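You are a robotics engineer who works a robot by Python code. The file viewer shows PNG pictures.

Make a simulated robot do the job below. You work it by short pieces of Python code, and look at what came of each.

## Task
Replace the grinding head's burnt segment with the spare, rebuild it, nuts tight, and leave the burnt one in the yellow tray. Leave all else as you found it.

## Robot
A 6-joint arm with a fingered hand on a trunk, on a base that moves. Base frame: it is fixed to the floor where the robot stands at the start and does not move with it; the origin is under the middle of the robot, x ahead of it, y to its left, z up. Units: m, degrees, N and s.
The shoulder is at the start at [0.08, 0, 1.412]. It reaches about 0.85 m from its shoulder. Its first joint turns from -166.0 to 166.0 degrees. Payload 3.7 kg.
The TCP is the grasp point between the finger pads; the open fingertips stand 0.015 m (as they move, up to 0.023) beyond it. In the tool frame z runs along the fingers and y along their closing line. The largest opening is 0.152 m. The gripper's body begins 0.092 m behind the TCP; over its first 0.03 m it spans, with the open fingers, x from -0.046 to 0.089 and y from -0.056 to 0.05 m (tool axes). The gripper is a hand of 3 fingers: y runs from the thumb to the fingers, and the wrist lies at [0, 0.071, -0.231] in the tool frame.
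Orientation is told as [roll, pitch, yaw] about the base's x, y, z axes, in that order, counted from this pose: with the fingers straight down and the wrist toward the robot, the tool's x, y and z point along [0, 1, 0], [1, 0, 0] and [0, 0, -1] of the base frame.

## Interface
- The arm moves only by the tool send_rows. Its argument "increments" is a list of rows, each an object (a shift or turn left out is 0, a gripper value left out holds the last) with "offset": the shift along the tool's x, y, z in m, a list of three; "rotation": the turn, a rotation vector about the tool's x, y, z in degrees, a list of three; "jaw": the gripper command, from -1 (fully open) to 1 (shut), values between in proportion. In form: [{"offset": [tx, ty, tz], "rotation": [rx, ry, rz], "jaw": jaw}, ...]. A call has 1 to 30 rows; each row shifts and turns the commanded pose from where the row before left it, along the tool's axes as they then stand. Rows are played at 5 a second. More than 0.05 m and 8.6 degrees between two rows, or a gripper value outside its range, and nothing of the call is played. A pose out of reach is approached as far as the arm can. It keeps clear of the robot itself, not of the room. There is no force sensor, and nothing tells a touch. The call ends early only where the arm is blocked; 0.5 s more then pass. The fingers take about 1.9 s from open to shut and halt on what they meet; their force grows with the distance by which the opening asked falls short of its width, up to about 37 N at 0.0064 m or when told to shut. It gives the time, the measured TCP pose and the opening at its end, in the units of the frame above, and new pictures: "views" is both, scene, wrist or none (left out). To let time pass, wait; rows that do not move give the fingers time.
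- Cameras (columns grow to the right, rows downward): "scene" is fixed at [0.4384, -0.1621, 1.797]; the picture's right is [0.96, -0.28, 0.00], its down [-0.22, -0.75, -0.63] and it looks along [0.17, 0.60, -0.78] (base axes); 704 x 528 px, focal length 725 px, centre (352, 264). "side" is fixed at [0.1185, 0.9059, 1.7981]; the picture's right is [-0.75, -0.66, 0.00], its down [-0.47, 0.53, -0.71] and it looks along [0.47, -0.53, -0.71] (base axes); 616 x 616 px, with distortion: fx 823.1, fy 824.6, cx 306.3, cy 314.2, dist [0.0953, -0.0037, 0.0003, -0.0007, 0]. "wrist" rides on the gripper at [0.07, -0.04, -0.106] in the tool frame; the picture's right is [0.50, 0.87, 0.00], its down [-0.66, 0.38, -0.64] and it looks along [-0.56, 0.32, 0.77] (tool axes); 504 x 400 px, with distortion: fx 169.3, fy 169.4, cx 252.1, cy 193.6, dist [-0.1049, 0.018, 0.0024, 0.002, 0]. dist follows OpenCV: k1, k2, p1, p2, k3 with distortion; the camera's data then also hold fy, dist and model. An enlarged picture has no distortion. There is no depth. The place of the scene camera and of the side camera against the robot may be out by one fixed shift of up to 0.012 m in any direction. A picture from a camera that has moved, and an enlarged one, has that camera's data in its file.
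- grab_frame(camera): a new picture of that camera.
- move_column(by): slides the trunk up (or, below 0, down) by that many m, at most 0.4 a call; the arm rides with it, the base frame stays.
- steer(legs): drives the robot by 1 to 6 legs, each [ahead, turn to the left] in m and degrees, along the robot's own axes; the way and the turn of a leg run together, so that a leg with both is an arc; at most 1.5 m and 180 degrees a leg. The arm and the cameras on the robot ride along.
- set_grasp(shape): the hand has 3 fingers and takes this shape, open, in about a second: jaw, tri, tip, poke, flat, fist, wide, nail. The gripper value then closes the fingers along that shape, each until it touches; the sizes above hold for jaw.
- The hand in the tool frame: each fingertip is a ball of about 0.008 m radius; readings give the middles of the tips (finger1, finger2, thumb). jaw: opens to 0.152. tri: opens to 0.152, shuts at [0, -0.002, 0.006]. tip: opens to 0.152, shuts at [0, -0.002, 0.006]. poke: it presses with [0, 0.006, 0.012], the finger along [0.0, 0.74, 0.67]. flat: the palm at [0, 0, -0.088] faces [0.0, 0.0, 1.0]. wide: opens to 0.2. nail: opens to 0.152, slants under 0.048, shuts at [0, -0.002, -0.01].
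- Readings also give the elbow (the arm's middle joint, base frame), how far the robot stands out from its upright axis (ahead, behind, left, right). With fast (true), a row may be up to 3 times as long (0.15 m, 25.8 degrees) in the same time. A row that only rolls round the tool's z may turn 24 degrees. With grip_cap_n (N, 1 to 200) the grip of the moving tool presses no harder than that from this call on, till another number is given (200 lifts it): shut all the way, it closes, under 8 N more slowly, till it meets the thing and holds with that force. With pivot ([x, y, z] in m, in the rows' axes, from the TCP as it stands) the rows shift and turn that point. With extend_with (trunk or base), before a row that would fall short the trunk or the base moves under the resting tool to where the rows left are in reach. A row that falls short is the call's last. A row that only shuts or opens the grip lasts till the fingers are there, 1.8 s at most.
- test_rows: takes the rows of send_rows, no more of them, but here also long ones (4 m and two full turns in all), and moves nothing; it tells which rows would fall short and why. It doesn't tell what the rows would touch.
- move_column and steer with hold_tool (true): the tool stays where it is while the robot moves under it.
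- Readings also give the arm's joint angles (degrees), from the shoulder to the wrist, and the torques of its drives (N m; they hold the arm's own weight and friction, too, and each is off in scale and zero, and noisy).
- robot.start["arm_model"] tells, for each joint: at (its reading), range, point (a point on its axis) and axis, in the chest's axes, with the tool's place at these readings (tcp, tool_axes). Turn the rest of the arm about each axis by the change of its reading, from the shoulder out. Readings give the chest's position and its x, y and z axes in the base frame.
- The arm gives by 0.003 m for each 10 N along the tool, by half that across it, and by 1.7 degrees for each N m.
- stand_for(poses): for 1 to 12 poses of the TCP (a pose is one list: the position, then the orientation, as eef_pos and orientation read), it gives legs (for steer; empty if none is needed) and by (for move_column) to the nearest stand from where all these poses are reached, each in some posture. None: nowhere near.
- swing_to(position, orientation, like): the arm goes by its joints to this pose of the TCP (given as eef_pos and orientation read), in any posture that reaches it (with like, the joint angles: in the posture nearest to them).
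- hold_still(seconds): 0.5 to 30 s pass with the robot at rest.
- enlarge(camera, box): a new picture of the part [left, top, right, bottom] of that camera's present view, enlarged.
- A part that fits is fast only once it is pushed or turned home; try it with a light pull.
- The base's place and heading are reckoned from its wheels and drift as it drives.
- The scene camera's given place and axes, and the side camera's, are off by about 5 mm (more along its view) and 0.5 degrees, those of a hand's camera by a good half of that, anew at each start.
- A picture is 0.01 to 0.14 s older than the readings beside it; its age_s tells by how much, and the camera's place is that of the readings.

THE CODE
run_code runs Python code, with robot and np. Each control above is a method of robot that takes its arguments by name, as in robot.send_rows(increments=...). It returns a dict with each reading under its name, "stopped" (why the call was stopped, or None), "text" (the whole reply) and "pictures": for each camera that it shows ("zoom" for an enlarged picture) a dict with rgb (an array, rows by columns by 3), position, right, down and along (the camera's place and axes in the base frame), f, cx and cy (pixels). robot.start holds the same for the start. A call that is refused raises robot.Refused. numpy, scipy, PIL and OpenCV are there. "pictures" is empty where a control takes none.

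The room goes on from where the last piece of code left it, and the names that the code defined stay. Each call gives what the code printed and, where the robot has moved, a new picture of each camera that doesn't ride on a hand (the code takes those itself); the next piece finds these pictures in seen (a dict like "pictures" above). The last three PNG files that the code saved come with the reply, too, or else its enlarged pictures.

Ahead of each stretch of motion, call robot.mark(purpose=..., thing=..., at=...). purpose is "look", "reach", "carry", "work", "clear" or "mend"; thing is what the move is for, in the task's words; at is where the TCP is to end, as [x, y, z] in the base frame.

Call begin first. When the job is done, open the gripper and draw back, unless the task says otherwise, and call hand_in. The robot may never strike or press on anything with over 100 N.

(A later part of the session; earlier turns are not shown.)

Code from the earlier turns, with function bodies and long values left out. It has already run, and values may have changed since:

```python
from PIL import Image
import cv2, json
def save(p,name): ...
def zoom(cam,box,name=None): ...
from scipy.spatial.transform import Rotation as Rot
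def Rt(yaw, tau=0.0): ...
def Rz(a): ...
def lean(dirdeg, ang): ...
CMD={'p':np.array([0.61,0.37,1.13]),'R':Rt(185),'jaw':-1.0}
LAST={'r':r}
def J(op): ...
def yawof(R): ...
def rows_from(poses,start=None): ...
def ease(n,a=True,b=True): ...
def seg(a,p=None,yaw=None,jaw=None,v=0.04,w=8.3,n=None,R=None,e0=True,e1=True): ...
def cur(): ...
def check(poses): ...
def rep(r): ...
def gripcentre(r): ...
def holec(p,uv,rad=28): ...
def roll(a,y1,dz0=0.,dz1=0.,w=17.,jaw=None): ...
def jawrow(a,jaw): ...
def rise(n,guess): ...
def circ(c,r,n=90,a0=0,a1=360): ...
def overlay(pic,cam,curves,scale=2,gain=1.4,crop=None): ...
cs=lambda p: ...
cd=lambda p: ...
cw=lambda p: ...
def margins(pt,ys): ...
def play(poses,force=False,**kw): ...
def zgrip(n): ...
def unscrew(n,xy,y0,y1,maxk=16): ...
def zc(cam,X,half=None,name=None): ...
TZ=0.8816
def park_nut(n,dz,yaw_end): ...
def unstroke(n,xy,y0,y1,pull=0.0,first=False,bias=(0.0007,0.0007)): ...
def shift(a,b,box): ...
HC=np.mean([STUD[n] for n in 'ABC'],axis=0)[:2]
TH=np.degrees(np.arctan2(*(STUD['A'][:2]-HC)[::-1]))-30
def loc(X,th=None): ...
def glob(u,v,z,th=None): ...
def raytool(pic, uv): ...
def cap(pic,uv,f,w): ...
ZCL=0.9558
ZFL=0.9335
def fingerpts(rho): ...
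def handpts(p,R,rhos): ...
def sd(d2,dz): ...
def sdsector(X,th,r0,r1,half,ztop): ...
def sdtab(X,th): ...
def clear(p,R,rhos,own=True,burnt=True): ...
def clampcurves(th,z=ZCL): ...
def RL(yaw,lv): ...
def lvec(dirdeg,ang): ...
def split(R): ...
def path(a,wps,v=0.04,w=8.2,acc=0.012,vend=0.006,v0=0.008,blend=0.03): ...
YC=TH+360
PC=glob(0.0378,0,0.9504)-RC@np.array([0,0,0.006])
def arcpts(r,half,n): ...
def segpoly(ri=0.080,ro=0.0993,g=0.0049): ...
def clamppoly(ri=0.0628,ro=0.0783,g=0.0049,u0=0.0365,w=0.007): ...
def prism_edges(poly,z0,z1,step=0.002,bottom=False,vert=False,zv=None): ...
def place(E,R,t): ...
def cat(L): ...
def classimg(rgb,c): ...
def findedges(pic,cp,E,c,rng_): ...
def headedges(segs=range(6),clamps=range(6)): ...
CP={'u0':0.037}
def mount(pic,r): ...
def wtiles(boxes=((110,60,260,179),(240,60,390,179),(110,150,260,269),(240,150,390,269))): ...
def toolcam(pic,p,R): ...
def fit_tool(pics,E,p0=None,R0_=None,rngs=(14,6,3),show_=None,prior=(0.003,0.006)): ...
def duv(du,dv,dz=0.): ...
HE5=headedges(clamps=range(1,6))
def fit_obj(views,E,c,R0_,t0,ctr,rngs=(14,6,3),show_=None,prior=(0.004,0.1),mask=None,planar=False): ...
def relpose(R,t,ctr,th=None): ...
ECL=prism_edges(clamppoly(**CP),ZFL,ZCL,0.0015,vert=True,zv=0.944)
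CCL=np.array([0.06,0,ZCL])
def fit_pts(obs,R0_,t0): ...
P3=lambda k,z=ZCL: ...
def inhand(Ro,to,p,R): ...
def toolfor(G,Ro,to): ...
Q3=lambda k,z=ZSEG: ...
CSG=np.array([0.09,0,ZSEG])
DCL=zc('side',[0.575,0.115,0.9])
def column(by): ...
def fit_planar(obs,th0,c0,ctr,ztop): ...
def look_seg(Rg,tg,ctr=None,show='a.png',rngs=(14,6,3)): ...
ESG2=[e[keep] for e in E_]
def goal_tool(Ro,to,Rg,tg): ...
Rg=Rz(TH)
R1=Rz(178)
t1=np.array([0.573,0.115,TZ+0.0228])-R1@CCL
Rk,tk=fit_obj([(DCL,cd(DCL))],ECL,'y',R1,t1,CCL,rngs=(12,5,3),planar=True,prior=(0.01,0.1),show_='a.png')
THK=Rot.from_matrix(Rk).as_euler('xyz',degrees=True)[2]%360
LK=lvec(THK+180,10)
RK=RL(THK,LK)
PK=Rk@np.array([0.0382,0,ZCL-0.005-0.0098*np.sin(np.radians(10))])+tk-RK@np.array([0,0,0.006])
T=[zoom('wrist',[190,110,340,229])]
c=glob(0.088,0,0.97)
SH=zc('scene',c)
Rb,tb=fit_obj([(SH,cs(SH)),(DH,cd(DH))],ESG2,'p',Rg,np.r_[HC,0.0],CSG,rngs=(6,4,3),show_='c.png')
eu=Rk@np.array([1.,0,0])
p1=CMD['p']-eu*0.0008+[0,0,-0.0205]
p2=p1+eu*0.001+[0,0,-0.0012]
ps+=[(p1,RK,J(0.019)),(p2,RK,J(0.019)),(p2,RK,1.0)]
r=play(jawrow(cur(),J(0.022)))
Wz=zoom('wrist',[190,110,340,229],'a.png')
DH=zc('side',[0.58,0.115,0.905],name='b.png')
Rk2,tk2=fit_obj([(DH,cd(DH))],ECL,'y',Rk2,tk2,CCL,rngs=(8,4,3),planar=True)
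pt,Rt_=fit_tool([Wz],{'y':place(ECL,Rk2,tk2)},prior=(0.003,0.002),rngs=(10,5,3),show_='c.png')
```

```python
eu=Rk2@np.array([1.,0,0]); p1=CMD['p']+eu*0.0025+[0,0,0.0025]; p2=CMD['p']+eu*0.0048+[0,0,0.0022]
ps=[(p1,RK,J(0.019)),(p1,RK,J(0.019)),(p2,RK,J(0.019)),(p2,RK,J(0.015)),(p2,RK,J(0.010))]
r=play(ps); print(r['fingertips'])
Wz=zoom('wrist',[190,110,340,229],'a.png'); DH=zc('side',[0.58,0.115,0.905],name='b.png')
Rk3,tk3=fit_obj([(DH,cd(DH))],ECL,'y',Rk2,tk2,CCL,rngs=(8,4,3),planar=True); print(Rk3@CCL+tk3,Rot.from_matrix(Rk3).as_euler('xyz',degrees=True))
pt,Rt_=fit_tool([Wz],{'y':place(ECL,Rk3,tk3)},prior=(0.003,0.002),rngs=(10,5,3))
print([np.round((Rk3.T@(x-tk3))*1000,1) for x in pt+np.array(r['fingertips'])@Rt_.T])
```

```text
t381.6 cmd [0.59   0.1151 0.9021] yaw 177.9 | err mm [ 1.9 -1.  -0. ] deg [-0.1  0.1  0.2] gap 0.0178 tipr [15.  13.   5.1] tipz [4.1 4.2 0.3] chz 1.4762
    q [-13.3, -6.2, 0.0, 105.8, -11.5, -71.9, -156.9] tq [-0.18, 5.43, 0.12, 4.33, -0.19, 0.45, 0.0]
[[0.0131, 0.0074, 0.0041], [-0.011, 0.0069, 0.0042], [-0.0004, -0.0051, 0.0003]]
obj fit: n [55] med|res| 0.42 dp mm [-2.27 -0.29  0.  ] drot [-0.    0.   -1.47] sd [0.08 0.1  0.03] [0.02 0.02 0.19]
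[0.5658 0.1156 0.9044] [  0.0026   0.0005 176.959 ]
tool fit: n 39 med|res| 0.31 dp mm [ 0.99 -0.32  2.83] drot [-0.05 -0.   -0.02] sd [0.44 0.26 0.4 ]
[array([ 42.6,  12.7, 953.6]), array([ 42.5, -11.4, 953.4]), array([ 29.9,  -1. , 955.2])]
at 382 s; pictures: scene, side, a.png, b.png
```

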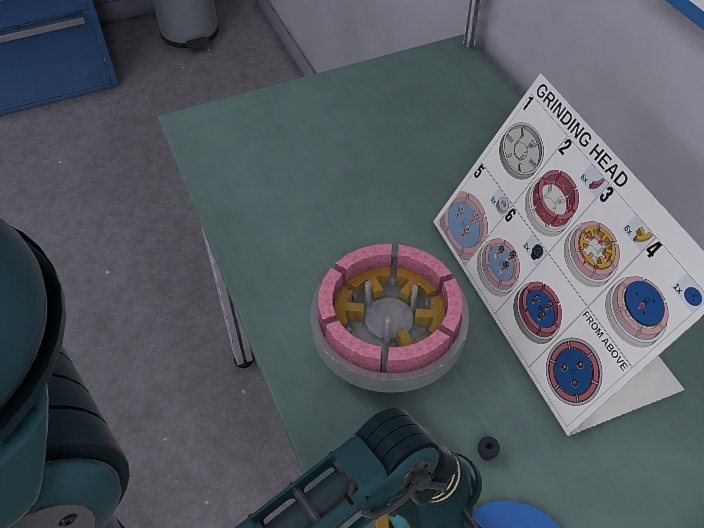

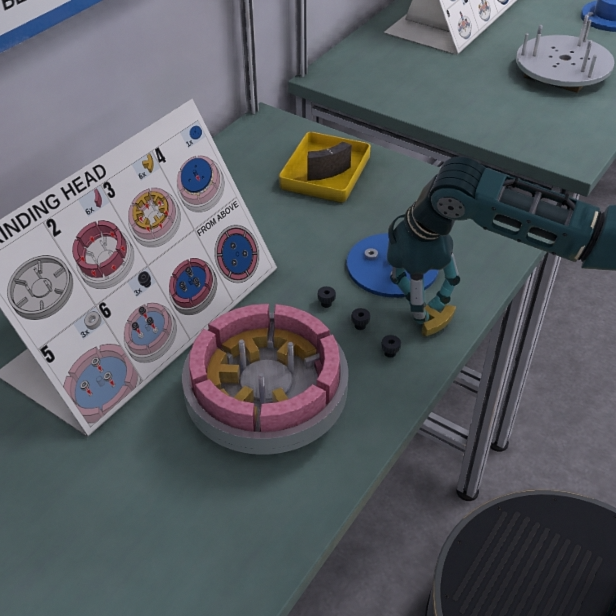

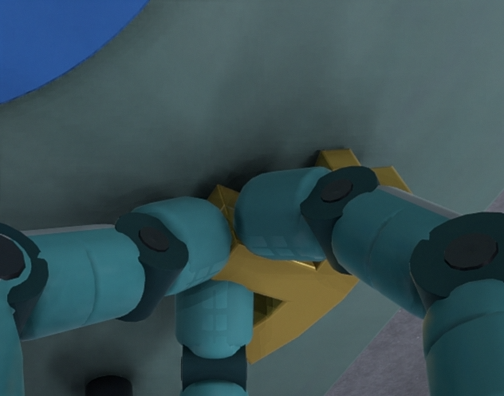

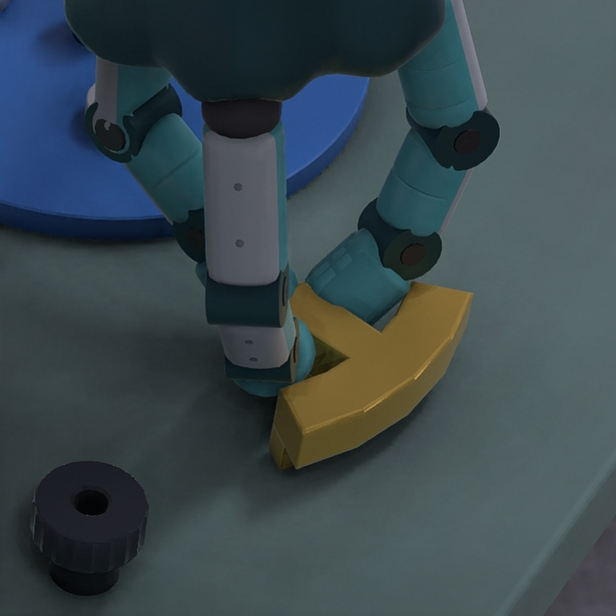

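```python
robot.mark(purpose='carry',thing='yellow clamp back to its pocket',at=PC.tolist())
r=play([(CMD['p'],RK,J(0.004))]+seg((CMD['p'],RK,J(0.004)),CMD['p']+[0,0,0.012],v=0.004)); print(r['fingertips'])
Wz2=zoom('wrist',[190,110,340,229],'a.png'); DH=zc('side',[0.58,0.115,0.905],name='b.png')
pt,Rt_=CMD['p']+[0,0.0003,0.0012],CMD['R']
Rk4,tk4=fit_obj([(DH,cd(DH)),(Wz2,toolcam(Wz2,pt,Rt_))],ECL,'y',Rk3,tk3+[0,0,0.011],CCL,rngs=(10,5,3),show_='c.png'); print(Rk4@CCL+tk4,relpose(Rk4,tk4,CCL,177)[2:])
print([np.round((Rk4.T@(x-tk4))*1000,1) for x in pt+np.array(r['fingertips'])@Rt_.T])
```

```text
t383.3 cmd [0.59   0.1151 0.9141] yaw 177.9 | err mm [ 2.4 -0.5  0.8] deg [-0.1 -0.1  0.2] gap 0.0178 tipr [15.  13.   5.1] tipz [4.1 4.2 0.3] chz 1.4762
    q [-13.3, -6.1, 0.0, 108.3, -11.4, -74.3, -157.5] tq [0.0, 5.61, 0.22, 4.48, -0.15, 0.52, 0.01]
[[0.0131, 0.0074, 0.0041], [-0.011, 0.0069, 0.0042], [-0.0004, -0.0051, 0.0003]]
obj fit: n [52, 38] med|res| 0.37 dp mm [ 0.63 -0.32 -0.7 ] drot [-0.44 -4.58  0.01] sd [0.11 0.15 0.11] [0.31 0.58 0.19]
[0.5665 0.1153 0.9147] ('rot about u,v,z', array([ 0.2 ,  4.6 , -0.03]))
[array([ 44.5,  11.9, 952.4]), array([ 44.4, -12.2, 952.2]), array([ 31.7,  -1.8, 953. ])]
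at 383 s; pictures: scene, side, a.png, b.png, c.png
```

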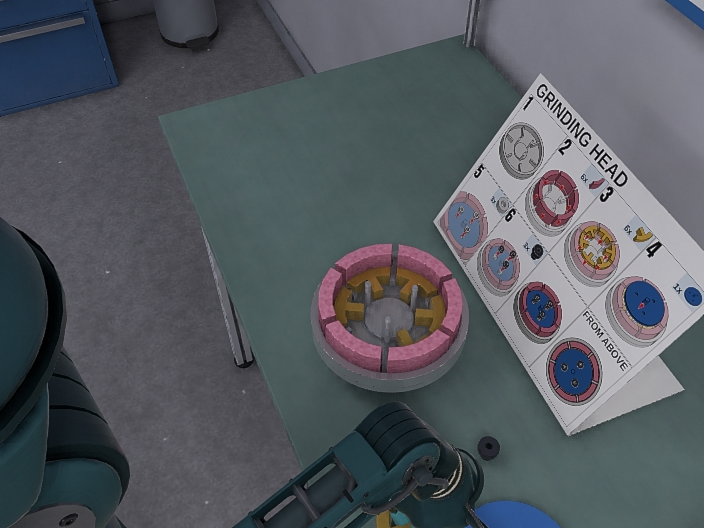

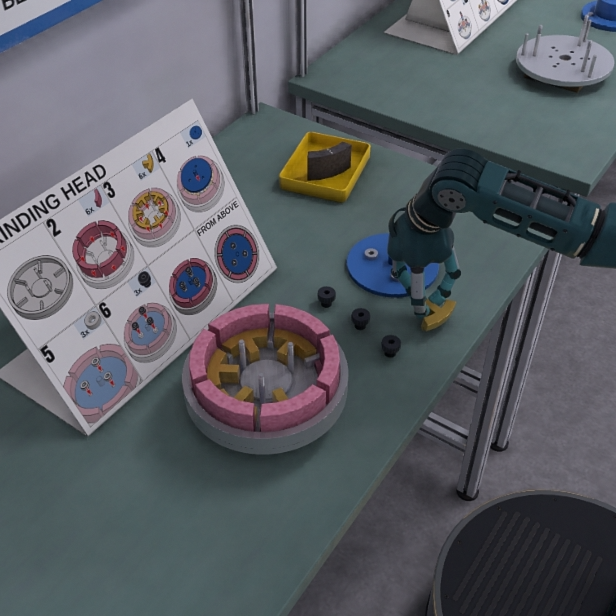

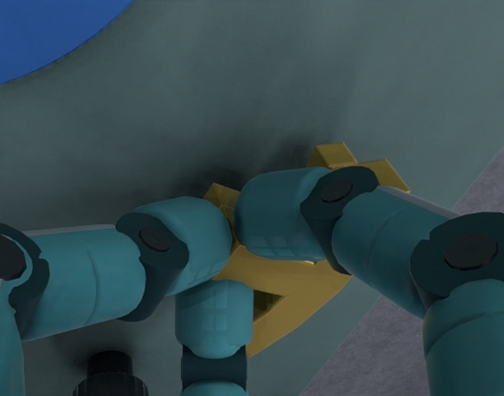

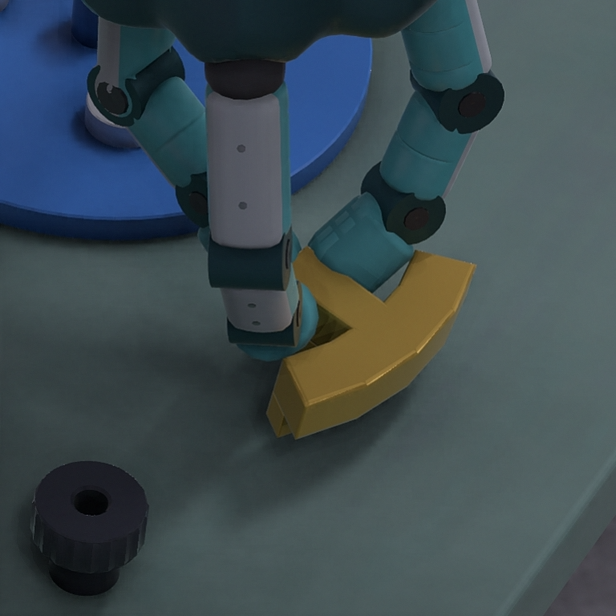

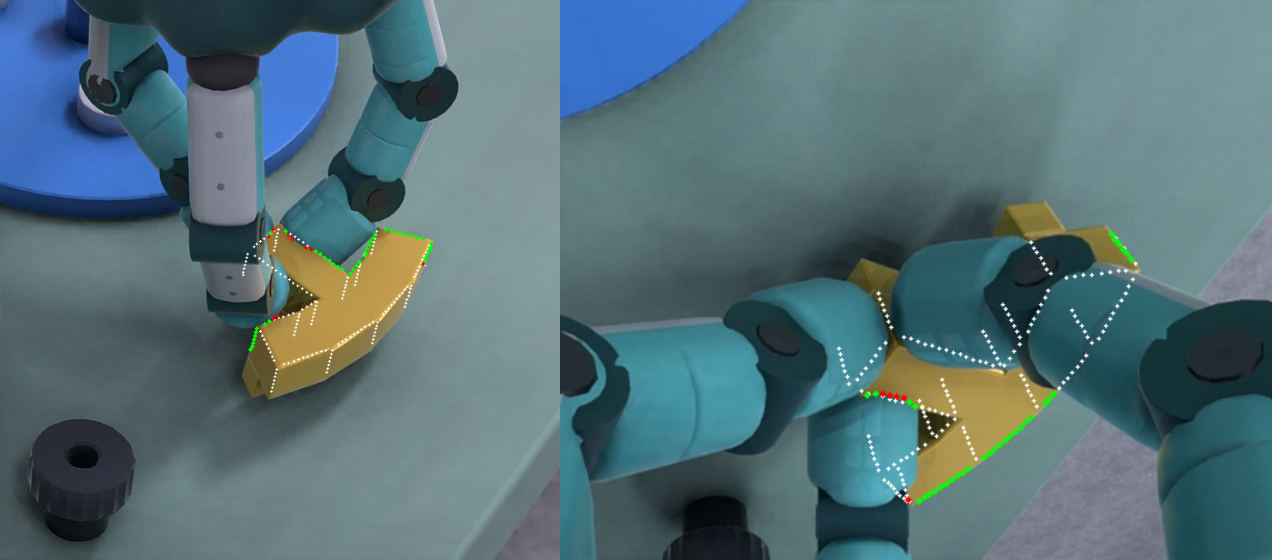

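```python
ZCB=0.9330; ZCM=0.9415
Eu=prism_edges(clamppoly(**CP),ZCM,ZCL,0.0015,bottom=True,vert=True); ru=np.hypot(Eu[0][:,0],Eu[0][:,1])
ku=~((Eu[0][:,2]<ZCM+1e-4)&(ru<0.072))&~((Eu[0][:,0]<0.054)&(Eu[0][:,2]>0.944))
El=prism_edges(clamppoly(u0=0.037,ro=0.070),ZCB,ZCM,0.0015,bottom=True,vert=True); kl=El[0][:,2]<ZCM-1e-4
ECL2=cat([[e[ku] for e in Eu],[e[kl] for e in El]])
Rk4,tk4=fit_obj([(DH,cd(DH)),(Wz2,toolcam(Wz2,pt,Rt_))],ECL2,'y',Rk4,tk4,CCL,rngs=(8,5,3),show_='c.png'); print(Rk4@CCL+tk4,relpose(Rk4,tk4,CCL,177)[2:])
Gc=inhand(Rk4,tk4,pt,Rt_)
Rg=Rz(TH); tg=np.r_[HC,0]+duv(-0.001,-0.001,0.062)
pd,Rdt=toolfor(Gc,Rg,tg); yd,ld=split(Rdt); pd=pd-[0.0003,0,0.0008]; print(pd,yd,ld,check([(pd,Rdt,0)]),check([(pd-[0,0,0.062],Rdt,0)]))
```

```text
obj fit: n [82, 55] med|res| 0.42 dp mm [-0.43  0.19  0.85] drot [-0.43 -3.73  0.03] sd [0.1  0.1  0.12] [0.31 0.48 0.13]
[0.566  0.1155 0.9156] ('rot about u,v,z', array([ 0.43,  8.35, -0.  ]))
[0.6221 0.3799 1.0133] 218.388818323776 [-10.9445  14.7258] (2.3, 0, array([ -42.,   33.,    0.,   75.,   -3.,  -86., -170.])) (3.1, 0, array([ -42.,   32.,    0.,   63.,   -4.,  -74., -169.]))
at 383 s; pictures: c.png
```

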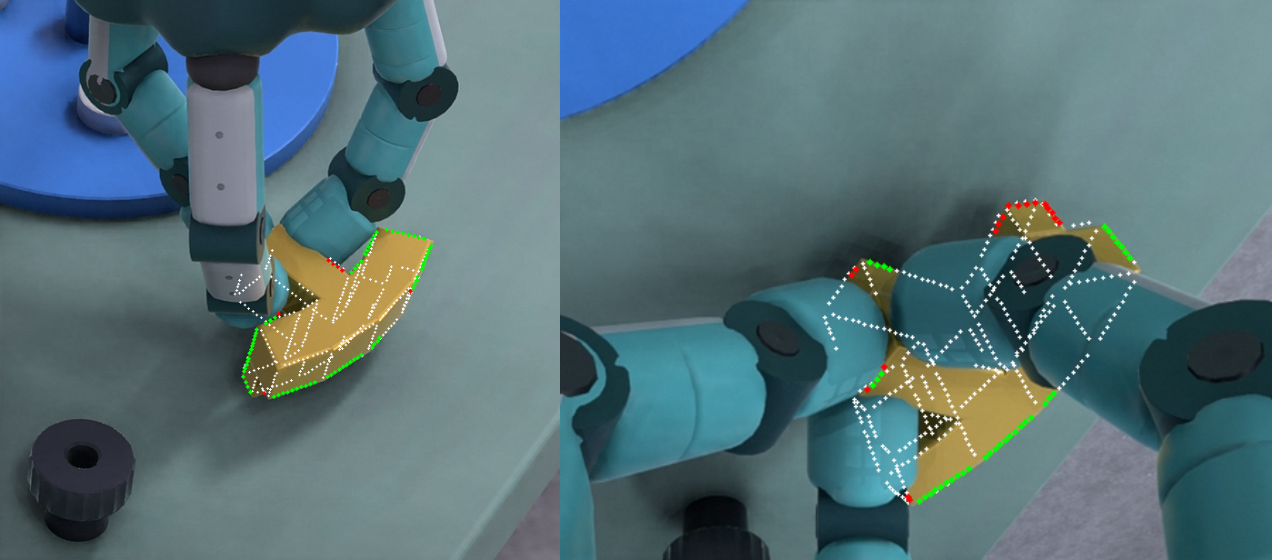

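```python
pth=np.array([0.595,0.1149,0.9216])+[-0.0003,0,0.002]
Rx,tx=fit_obj([(DCL,cd(DCL)),(T[0],toolcam(T[0],pth,RK))],ECL2,'y',Rk,tk,CCL,rngs=(8,5,3),show_='a.png'); print(Rx@CCL+tx,relpose(Rx,tx,CCL,THK)[2:])
Rx,tx=fit_obj([(DCL,cd(DCL))],ECL2,'y',Rk,tk,CCL,rngs=(8,5,3)); print(Rx@CCL+tx,relpose(Rx,tx,CCL,THK)[2:])
Rx,tx=fit_obj([(DH,cd(DH))],ECL2,'y',Rk4,tk4,CCL,rngs=(8,5,3)); print(Rx@CCL+tx,relpose(Rx,tx,CCL,177)[2:])
```

```text
obj fit: n [84, 76] med|res| 0.49 dp mm [ 0.15 -0.15  0.34] drot [ 0.32 -0.69 -0.49] sd [0.08 0.09 0.09] [0.22 0.35 0.15]
[0.5723 0.1156 0.9047] ('rot about u,v,z', array([-0.35,  0.67, -0.49]))
obj fit: n [82] med|res| 0.26 dp mm [ 1.04 -2.03 -1.52] drot [ 0.72 -0.36 -0.17] sd [0.95 1.64 1.93] [0.33 0.42 0.19]
[0.5732 0.1137 0.9029] ('rot about u,v,z', array([-0.73,  0.34, -0.17]))
obj fit: n [83] med|res| 0.26 dp mm [ 1.51 -2.55 -2.9 ] drot [0.48 0.81 0.11] sd [1.59 2.76 3.21] [0.56 0.51 0.28]
[0.5675 0.1129 0.9127] ('rot about u,v,z', array([-0.01,  7.52,  0.08]))
at 383 s; pictures: a.png
```

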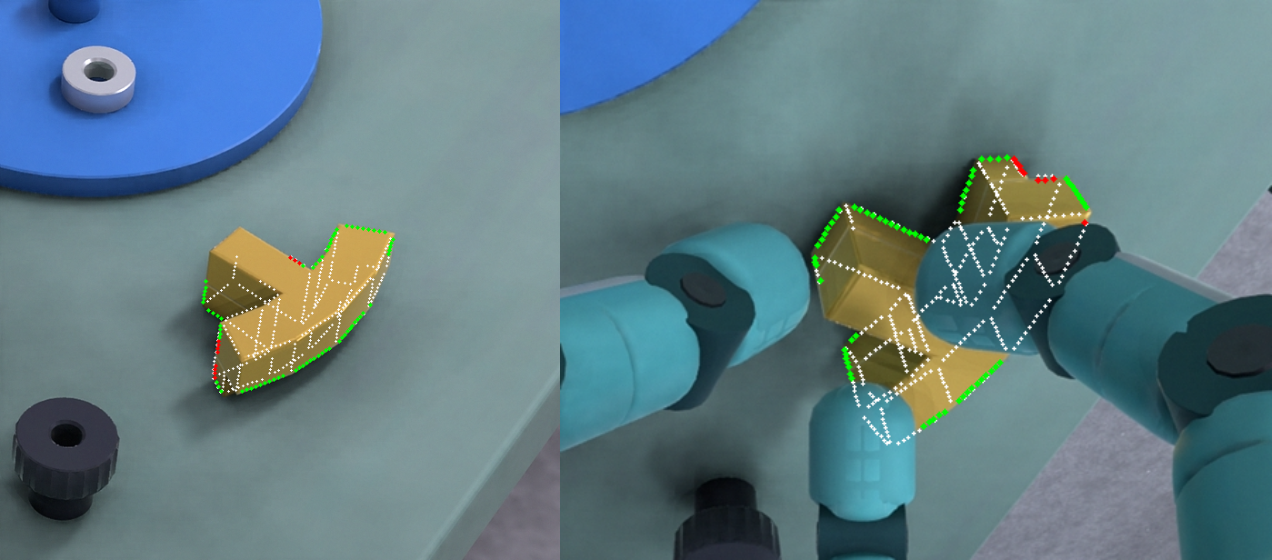

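```python
Rk4b=Rk4@Rot.from_euler('y',-0.7,degrees=True).as_matrix(); tk4b=Rk4@CCL+tk4-Rk4b@CCL
Gc=inhand(Rk4b,tk4b,pt,Rt_); tg=np.r_[HC,0]+duv(-0.002,-0.001,0.064)
pd,Rdt=toolfor(Gc,Rg,tg); yd,ld=split(Rdt); pd=pd-[0.0003,0,0.0008]
l0=split(CMD['R'])[1]
ps=path(cur(),[(CMD['p']+[0,0.005,0.09],181,None),([0.605,0.26,1.035],200,None,(l0+ld)/2),(pd+[0,0,0.012],yd-1,None,ld),(pd,yd,None,ld)],v=0.035,acc=0.008,v0=0.006,vend=0.004,blend=[0.04,0.05,0.012]); print(len(ps),check(ps))
r=play(ps); print(r['fingertips'])
def look_clamp(Rg,tg,rngs=(12,6,3)):
    T=wtiles(((110,50,260,169),(200,60,350,179),(110,140,260,259),(200,130,350,249)))
    pt,Rt_=fit_tool(T[:3],{'y':HE5['y'],'p':HE5['p']})
    c=Rg@CCL+tg; D=zc('side',c); S=zc('scene',c)
    R,t=fit_obj([(S,cs(S)),(D,cd(D)),(T[3],toolcam(T[3],pt,Rt_))],ECL2,'y',Rg,tg,CCL,rngs=rngs,show_='a.png')
    print(relpose(R,t,CCL),'bottom',loc(R@np.array([0.06,0,ZCB])+t),'tips',[loc(x) for x in pt+np.array(LAST['r']['fingertips'])@Rt_.T]); return R,t,pt,Rt_
Rc,tc,pt,Rt_=look_clamp(Rg,tg)
```

```text
15 (2.3, 14, array([ -42.,   32.,    0.,   76.,   -4.,  -86., -170.]))
t386.8 cmd [0.623  0.3805 1.0156] yaw 218.5 | err mm [-0.3 -0.1  2.6] deg [ 0.2 -0.  -0. ] gap 0.0171 tipr [13.9 12.8  5.1] tipz [3.  3.  0.3] chz 1.4762
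    q [-41.8, 32.5, 0.0, 76.6, -3.4, -86.9, -169.7] tq [0.29, 14.93, 0.54, 4.95, -0.03, 0.23, 0.06]
[[0.0124, 0.0063, 0.003], [-0.0112, 0.0062, 0.003], [-0.0004, -0.0051, 0.0003]]
tool fit: n 296 med|res| 0.53 dp mm [0.94 0.32 3.72] drot [ 0.36  0.51 -0.16] sd [0.11 0.09 0.09]
obj fit: n [40, 39, 51] med|res| 0.41 dp mm [-0.78  0.24  1.8 ] drot [-0.75  0.13  0.15] sd [0.08 0.08 0.08] [0.34 0.37 0.13]
('ctr(u,v,z)', array([  58.5,   -1.7, 1021.6]), 'rot about u,v,z', array([ 0.52, -0.55,  0.15])) bottom [ 58.7  -1.5 998.8] tips [array([  40.4,   10.4, 1018.1]), array([  40.6,  -13.2, 1018.6]), array([  28.8,   -2.5, 1017.5])]
at 387 s; pictures: scene, side
```

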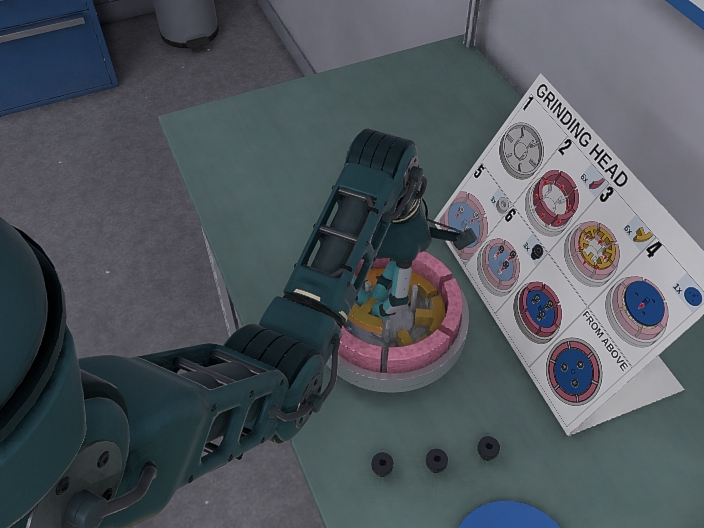

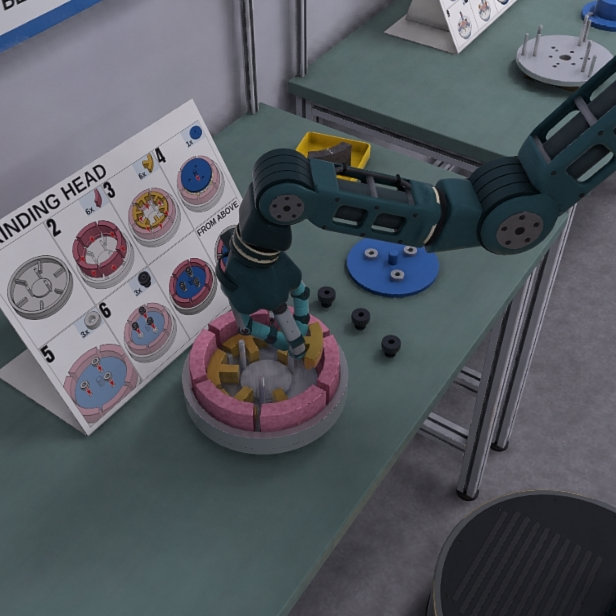

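```python
def clampgoal(du,dv,ztop,droop=0.,yaw=0.):
    R=Rz(TH+yaw)@Rot.from_euler('y',droop,degrees=True).as_matrix(); return R,glob(0.06+du,dv,ztop)-R@CCL
Rg1,tg1=clampgoal(0.0,-0.001,1.003,2.5,0.3); pa,Ra=goal_tool(Rc,tc,Rg1,tg1)
Rg2,tg2=clampgoal(0.0002,-0.001,0.994,2.5,0.3); pb,Rb2=goal_tool(Rc,tc,Rg2,tg2)
ps=seg(cur(),pa,R=Ra,v=0.006,e1=False); ps+=seg(ps[-1],pb,R=Rb2,v=0.004,e0=False); print(len(ps),check(ps))
r=play(ps); print(r['fingertips'])
Rc,tc,pt,Rt_=look_clamp(Rg2,tg2,rngs=(8,5,3))
```

```text
7 (2.3, 0, array([ -42.,   32.,    0.,   76.,   -4.,  -86., -170.]))
t388.7 cmd [0.6221 0.3792 0.9893] yaw 218.8 | err mm [1.4 0.1 1.2] deg [-0.2  0.2  0.1] gap 0.0166 tipr [13.9 12.8  5.1] tipz [3.  3.  0.3] chz 1.4762
    q [-41.8, 29.2, 0.0, 76.2, -3.5, -80.4, -169.9] tq [0.27, 15.36, 0.46, 5.18, -0.03, 0.25, -0.05]
[[0.0124, 0.0063, 0.003], [-0.0112, 0.0062, 0.003], [-0.0004, -0.0051, 0.0003]]
tool fit: n 247 med|res| 0.71 dp mm [1.89 0.1  2.03] drot [-0.07  0.45  0.1 ] sd [0.06 0.07 0.08]
obj fit: n [42, 60, 54] med|res| 0.61 dp mm [ 1.05 -0.27 -1.89] drot [-0.    0.85 -0.34] sd [0.08 0.07 0.1 ] [0.38 0.42 0.14]
('ctr(u,v,z)', array([ 59.5,  -0.1, 992.1]), 'rot about u,v,z', array([-0.52,  1.83, -0.05])) bottom [ 58.8  -0.3 969.3] tips [array([ 41. ,  11.8, 989.8]), array([ 41.4, -11.8, 990.2]), array([ 29.6,  -1.3, 989.7])]
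at 389 s; pictures: scene, side
```

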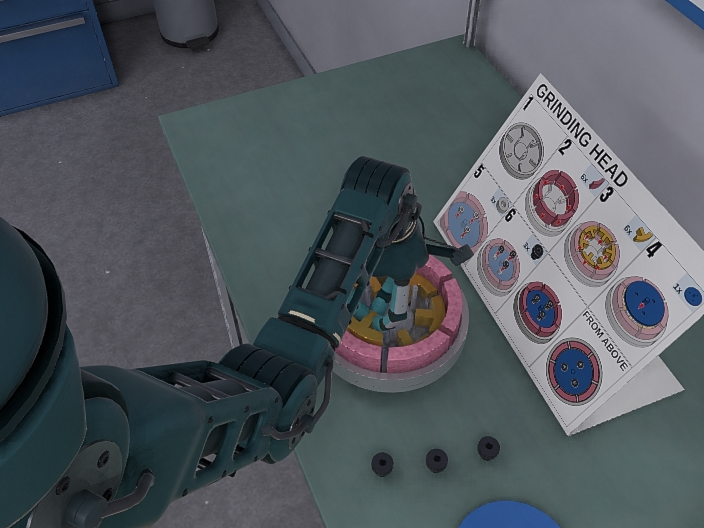

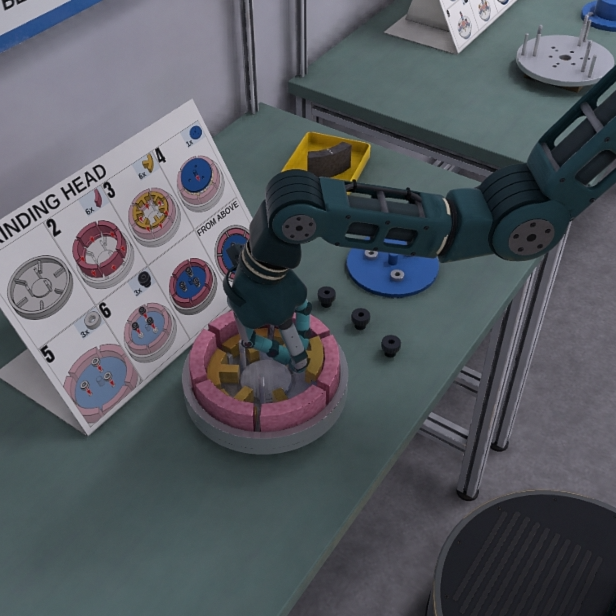

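```python
_save=save
def save(p,name):
    a=p['rgb'] if isinstance(p,dict) else p
    if a.shape[1]>1600: a=cv2.resize(a,(1600,int(a.shape[0]*1600/a.shape[1])),interpolation=cv2.INTER_AREA)
    Image.fromarray(a).save(name)
pa=CMD['p']+duv(0.0018,-0.0007,-0.002)
ps=[(pa,CMD['R'],CMD['jaw'])]; ps+=seg(ps[-1],pa+[0,0,-0.017],v=0.004,e0=False)
r=play(ps); print(r['fingertips'])
Rc,tc,pt,Rt_=look_clamp(*clampgoal(0.001,-0.0007,0.9735,2.,0.),rngs=(8,5,3)); print('a.png')
```

```text
t390.6 cmd [0.6203 0.3787 0.9703] yaw 218.8 | err mm [ 0.4 -0.9  1.3] deg [-0.2  0.2  0.1] gap 0.0166 tipr [13.9 12.8  5.1] tipz [3.  3.  0.3] chz 1.4762
    q [-41.9, 28.5, 0.0, 73.5, -3.5, -77.0, -169.6] tq [-0.32, 13.53, 0.36, 4.65, -0.06, 0.09, 0.02]
[[0.0124, 0.0063, 0.003], [-0.0112, 0.0062, 0.003], [-0.0004, -0.0051, 0.0003]]
tool fit: n 224 med|res| 0.48 dp mm [ 2.1  -0.25  2.45] drot [-0.01  0.14  0.04] sd [0.04 0.05 0.06]
obj fit: n [19, 41, 47] med|res| 0.35 dp mm [-0.14 -0.26  0.21] drot [-0.85  1.19  0.12] sd [0.07 0.07 0.09] [0.3  0.33 0.16]
('ctr(u,v,z)', array([ 61.3,  -0.6, 973.7]), 'rot about u,v,z', array([-0.05,  0.53,  0.12])) bottom [ 61.1  -0.6 950.9] tips [array([ 42.9,  11.5, 971.2]), array([ 43.3, -12.1, 971.6]), array([ 31.4,  -1.5, 971.1])]
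a.png
at 391 s; pictures: scene, side, a.png
```

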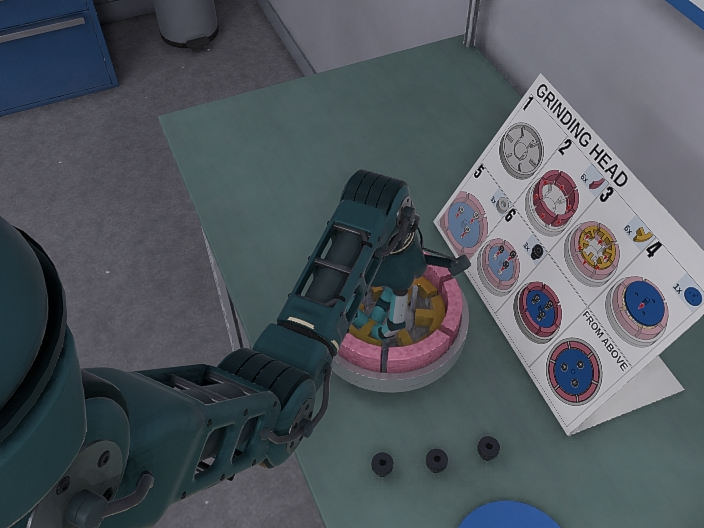

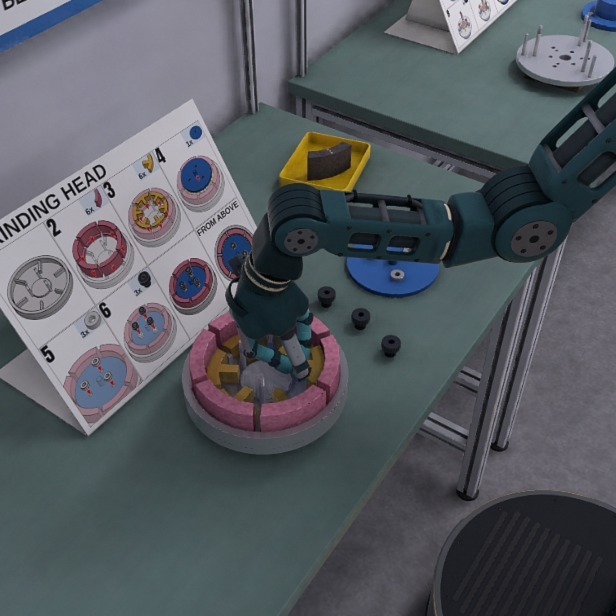

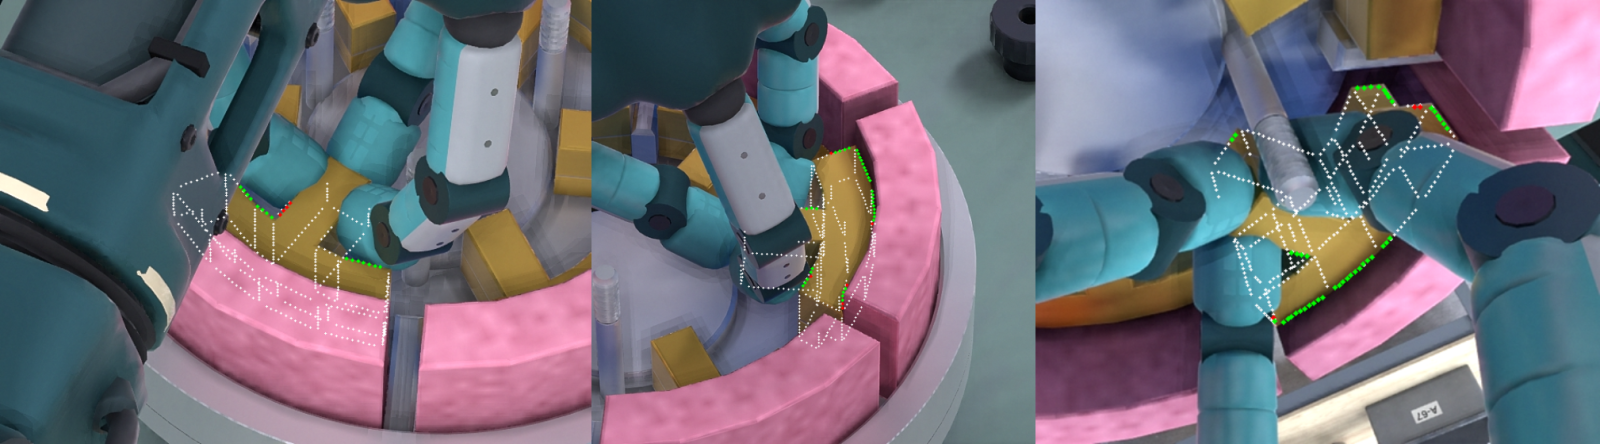

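```python
r=play(seg(cur(),CMD['p']+duv(-0.0004,0.0001,-0.013),v=0.0035)); print(r['fingertips'])
Rc,tc,pt,Rt_=look_clamp(*clampgoal(0.001,-0.0005,0.9607,0.5,0.),rngs=(8,5,3))
```

```text
t392.1 cmd [0.6207 0.3789 0.9573] yaw 218.8 | err mm [ 2.3 -1.9  2.1] deg [-0.2  0.2  0.1] gap 0.0166 tipr [13.9 12.8  5.3] tipz [3.  3.  1.5] chz 1.4762
    q [-41.8, 28.4, 0.0, 70.8, -3.6, -74.2, -169.4] tq [-0.51, 14.72, 0.36, 4.94, -0.08, 0.29, 0.01]
[[0.0124, 0.0063, 0.003], [-0.0112, 0.0062, 0.003], [-0.0001, -0.0053, 0.0015]]
tool fit: n 197 med|res| 0.34 dp mm [ 1.94 -0.64  2.28] drot [-0.04  0.22  0.07] sd [0.03 0.05 0.05]
obj fit: n [22, 36, 31] med|res| 0.55 dp mm [-0.07 -0.4  -0.24] drot [ 1.6  -1.83  0.02] sd [0.1  0.1  0.13] [0.48 0.48 0.22]
('ctr(u,v,z)', array([ 61.3,  -0.2, 960.5]), 'rot about u,v,z', array([-0.15,  2.93,  0.02])) bottom [ 60.1  -0.3 937.7] tips [array([ 42.9,  11.8, 958. ]), array([ 43.2, -11.8, 958.4]), array([ 31.5,  -1. , 956.7])]
at 392 s; pictures: scene, side, a.png
```

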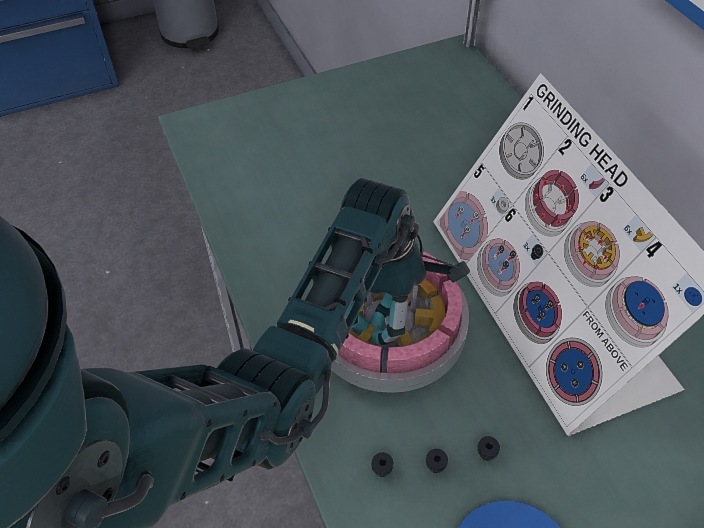

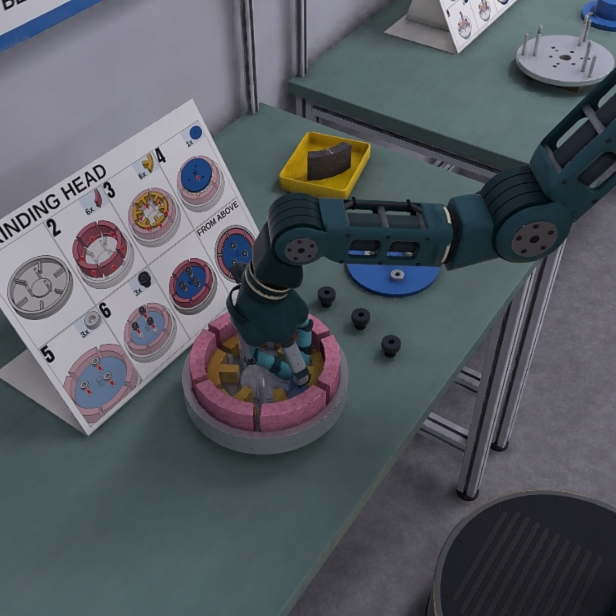

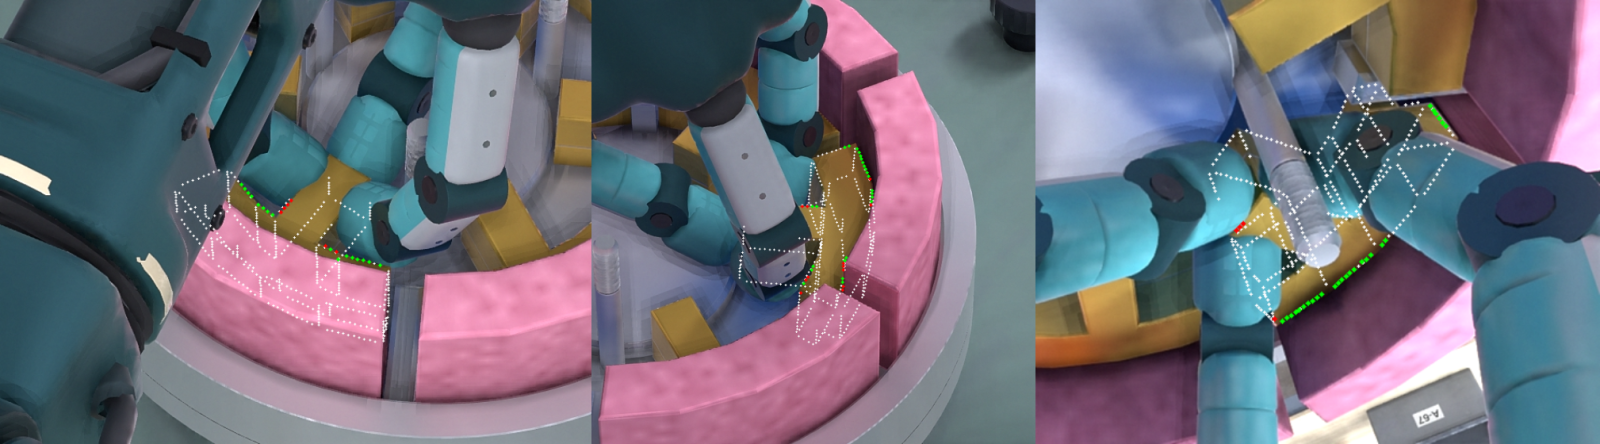

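```python
ps=seg(cur(),CMD['p']+duv(-0.0002,0,-0.006),v=0.003); ps.append(ps[-1]); r=play(ps); print(r['fingertips'])
Rc,tc,pt,Rt_=look_clamp(*clampgoal(0.001,-0.0002,0.956,0.,0.),rngs=(8,5,3))
if (Rc@CCL+tc)[2]<0.9572:
    robot.mark(purpose='clear',thing='yellow clamp',at=(CMD['p']+[0,0,0.07]).tolist())
    ps=jawrow(cur(),J(0.0245))*3; r=play(ps); print(r['fingertips'])
    Rc,tc,pt,Rt_=look_clamp(*clampgoal(0.001,-0.0002,0.956,0.,0.),rngs=(8,5,3))
```

```text
t393.6 cmd [0.6208 0.379  0.9513] yaw 218.8 | err mm [ 0.7 -1.2  2.5] deg [-0.1  0.1  0.2] gap 0.0166 tipr [13.9 12.8  5.9] tipz [3.  3.  1.8] chz 1.4763
    q [-41.9, 28.4, 0.0, 69.5, -3.7, -72.9, -169.3] tq [-0.09, 12.11, 0.64, 3.28, 0.03, -0.27, 0.07]
[[0.0124, 0.0063, 0.003], [-0.0112, 0.0062, 0.003], [0.0001, -0.0059, 0.0018]]
tool fit: n 179 med|res| 0.39 dp mm [ 1.61 -0.11  3.1 ] drot [-0.07  0.19  0.09] sd [0.03 0.05 0.05]
obj fit: n [13, 34, 16] med|res| 0.4 dp mm [-0.08  0.13 -0.07] drot [ 2.31 -2.37  0.19] sd [0.09 0.13 0.11] [0.47 0.43 0.17]
('ctr(u,v,z)', array([ 61. ,  -0.3, 955.9]), 'rot about u,v,z', array([-0.4 ,  3.29,  0.19])) bottom [ 59.7  -0.5 933.2] tips [array([ 42.6,  11.2, 952.8]), array([ 43. , -12.4, 953.3]), array([ 30.7,  -1.4, 951.1])]
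t394.9 cmd [0.6208 0.379  0.9513] yaw 218.8 | err mm [ 0.9 -0.3  1.9] deg [-0.2  0.2  0.1] gap 0.0243 tipr [17.7 16.2  8.7] tipz [4.1 2.9 2.5] chz 1.4762
    q [-41.9, 28.5, 0.0, 69.1, -3.6, -72.7, -169.3] tq [-0.1, 13.71, 0.09, 4.71, -0.08, 0.32, -0.07]
[[0.0157, 0.0082, 0.0041], [-0.0142, 0.0078, 0.0029], [-0.0004, -0.0087, 0.0025]]
tool fit: n 171 med|res| 0.4 dp mm [ 1.35 -0.22  1.78] drot [-0.07  0.32  0.12] sd [0.03 0.06 0.06]
obj fit: n [13, 28, 16] med|res| 0.37 dp mm [-0.41 -0.09 -0.08] drot [ 2.09 -2.2   0.07] sd [0.09 0.13 0.12] [0.49 0.47 0.18]
('ctr(u,v,z)', array([ 61.4,  -0.4, 955.9]), 'rot about u,v,z', array([-0.32,  3.02,  0.07])) bottom [ 60.2  -0.5 933.2] tips [array([ 44.9,  14.4, 950.9]), array([ 44.8, -15.4, 952.5]), array([ 28.5,  -2.1, 948.4])]
at 395 s; pictures: scene, side, a.png
```

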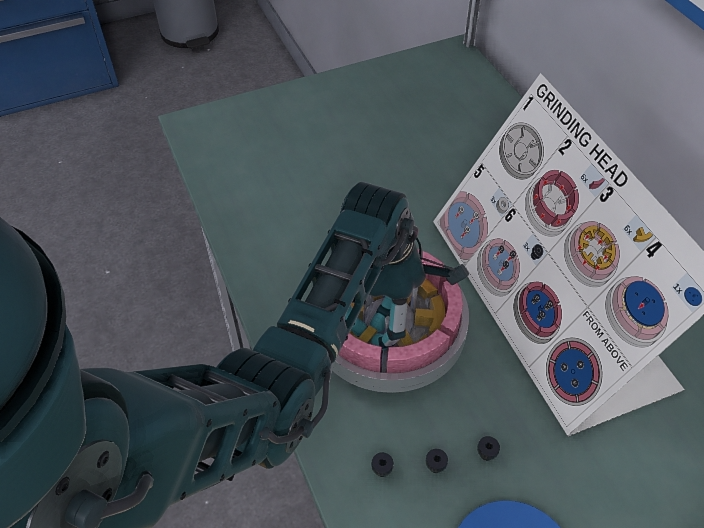

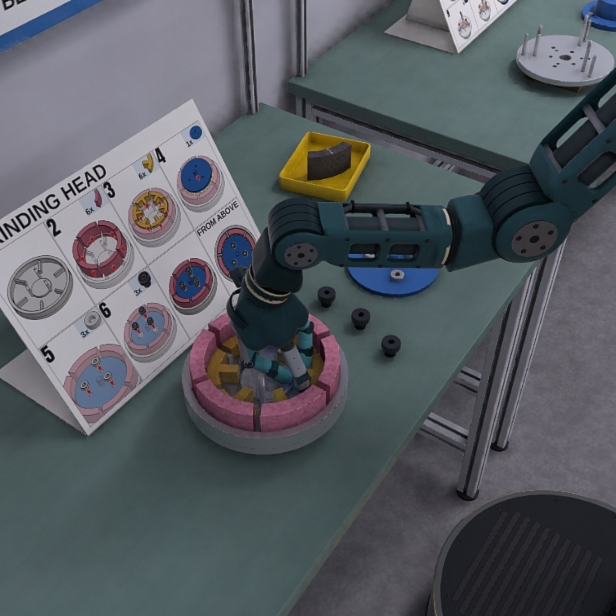

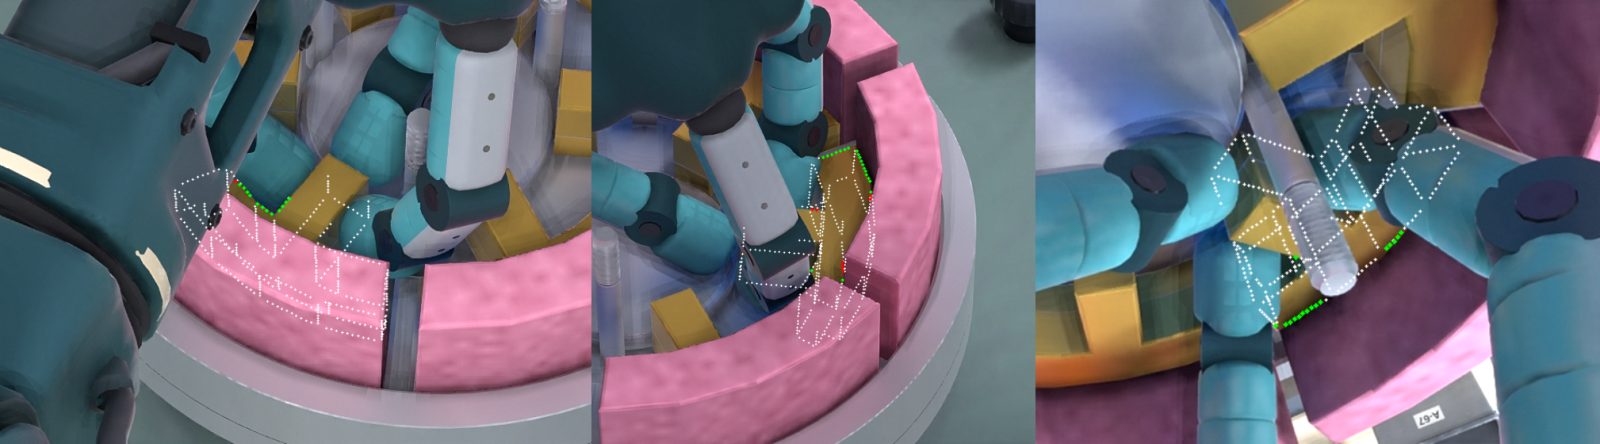

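```python
p0=CMD['p'].copy(); R_=CMD['R']
ps=[(p0+[0,0,0.0008],R_,J(0.028)),(p0+[0,0,0.0018],R_,J(0.028)),(p0+[0,0,0.003],R_,J(0.028))]
ps+=seg(ps[-1],p0+duv(0.001,-0.0005,0.022),v=0.006,e0=True,e1=False)
r=play(ps); print(r['fingertips'])
c=glob(0.06,0,0.956); DH=zc('side',c,name='b.png'); SH=zc('scene',c,name='c.png')
```

```text
t396.7 cmd [0.6197 0.3788 0.9733] yaw 218.8 | err mm [ 1.8 -1.1  1.1] deg [-0.2  0.1  0.1] gap 0.0272 tipr [21.8 21.6 22.2] tipz [7.3 6.1 6.7] chz 1.4762
    q [-41.9, 28.4, 0.0, 74.0, -3.5, -77.5, -169.6] tq [0.09, 13.76, 0.76, 4.25, -0.06, 0.28, -0.01]
[[0.0185, 0.0116, 0.0073], [-0.0183, 0.0114, 0.0061], [-0.0006, -0.0222, 0.0067]]
at 397 s; pictures: scene, side, b.png, c.png
```

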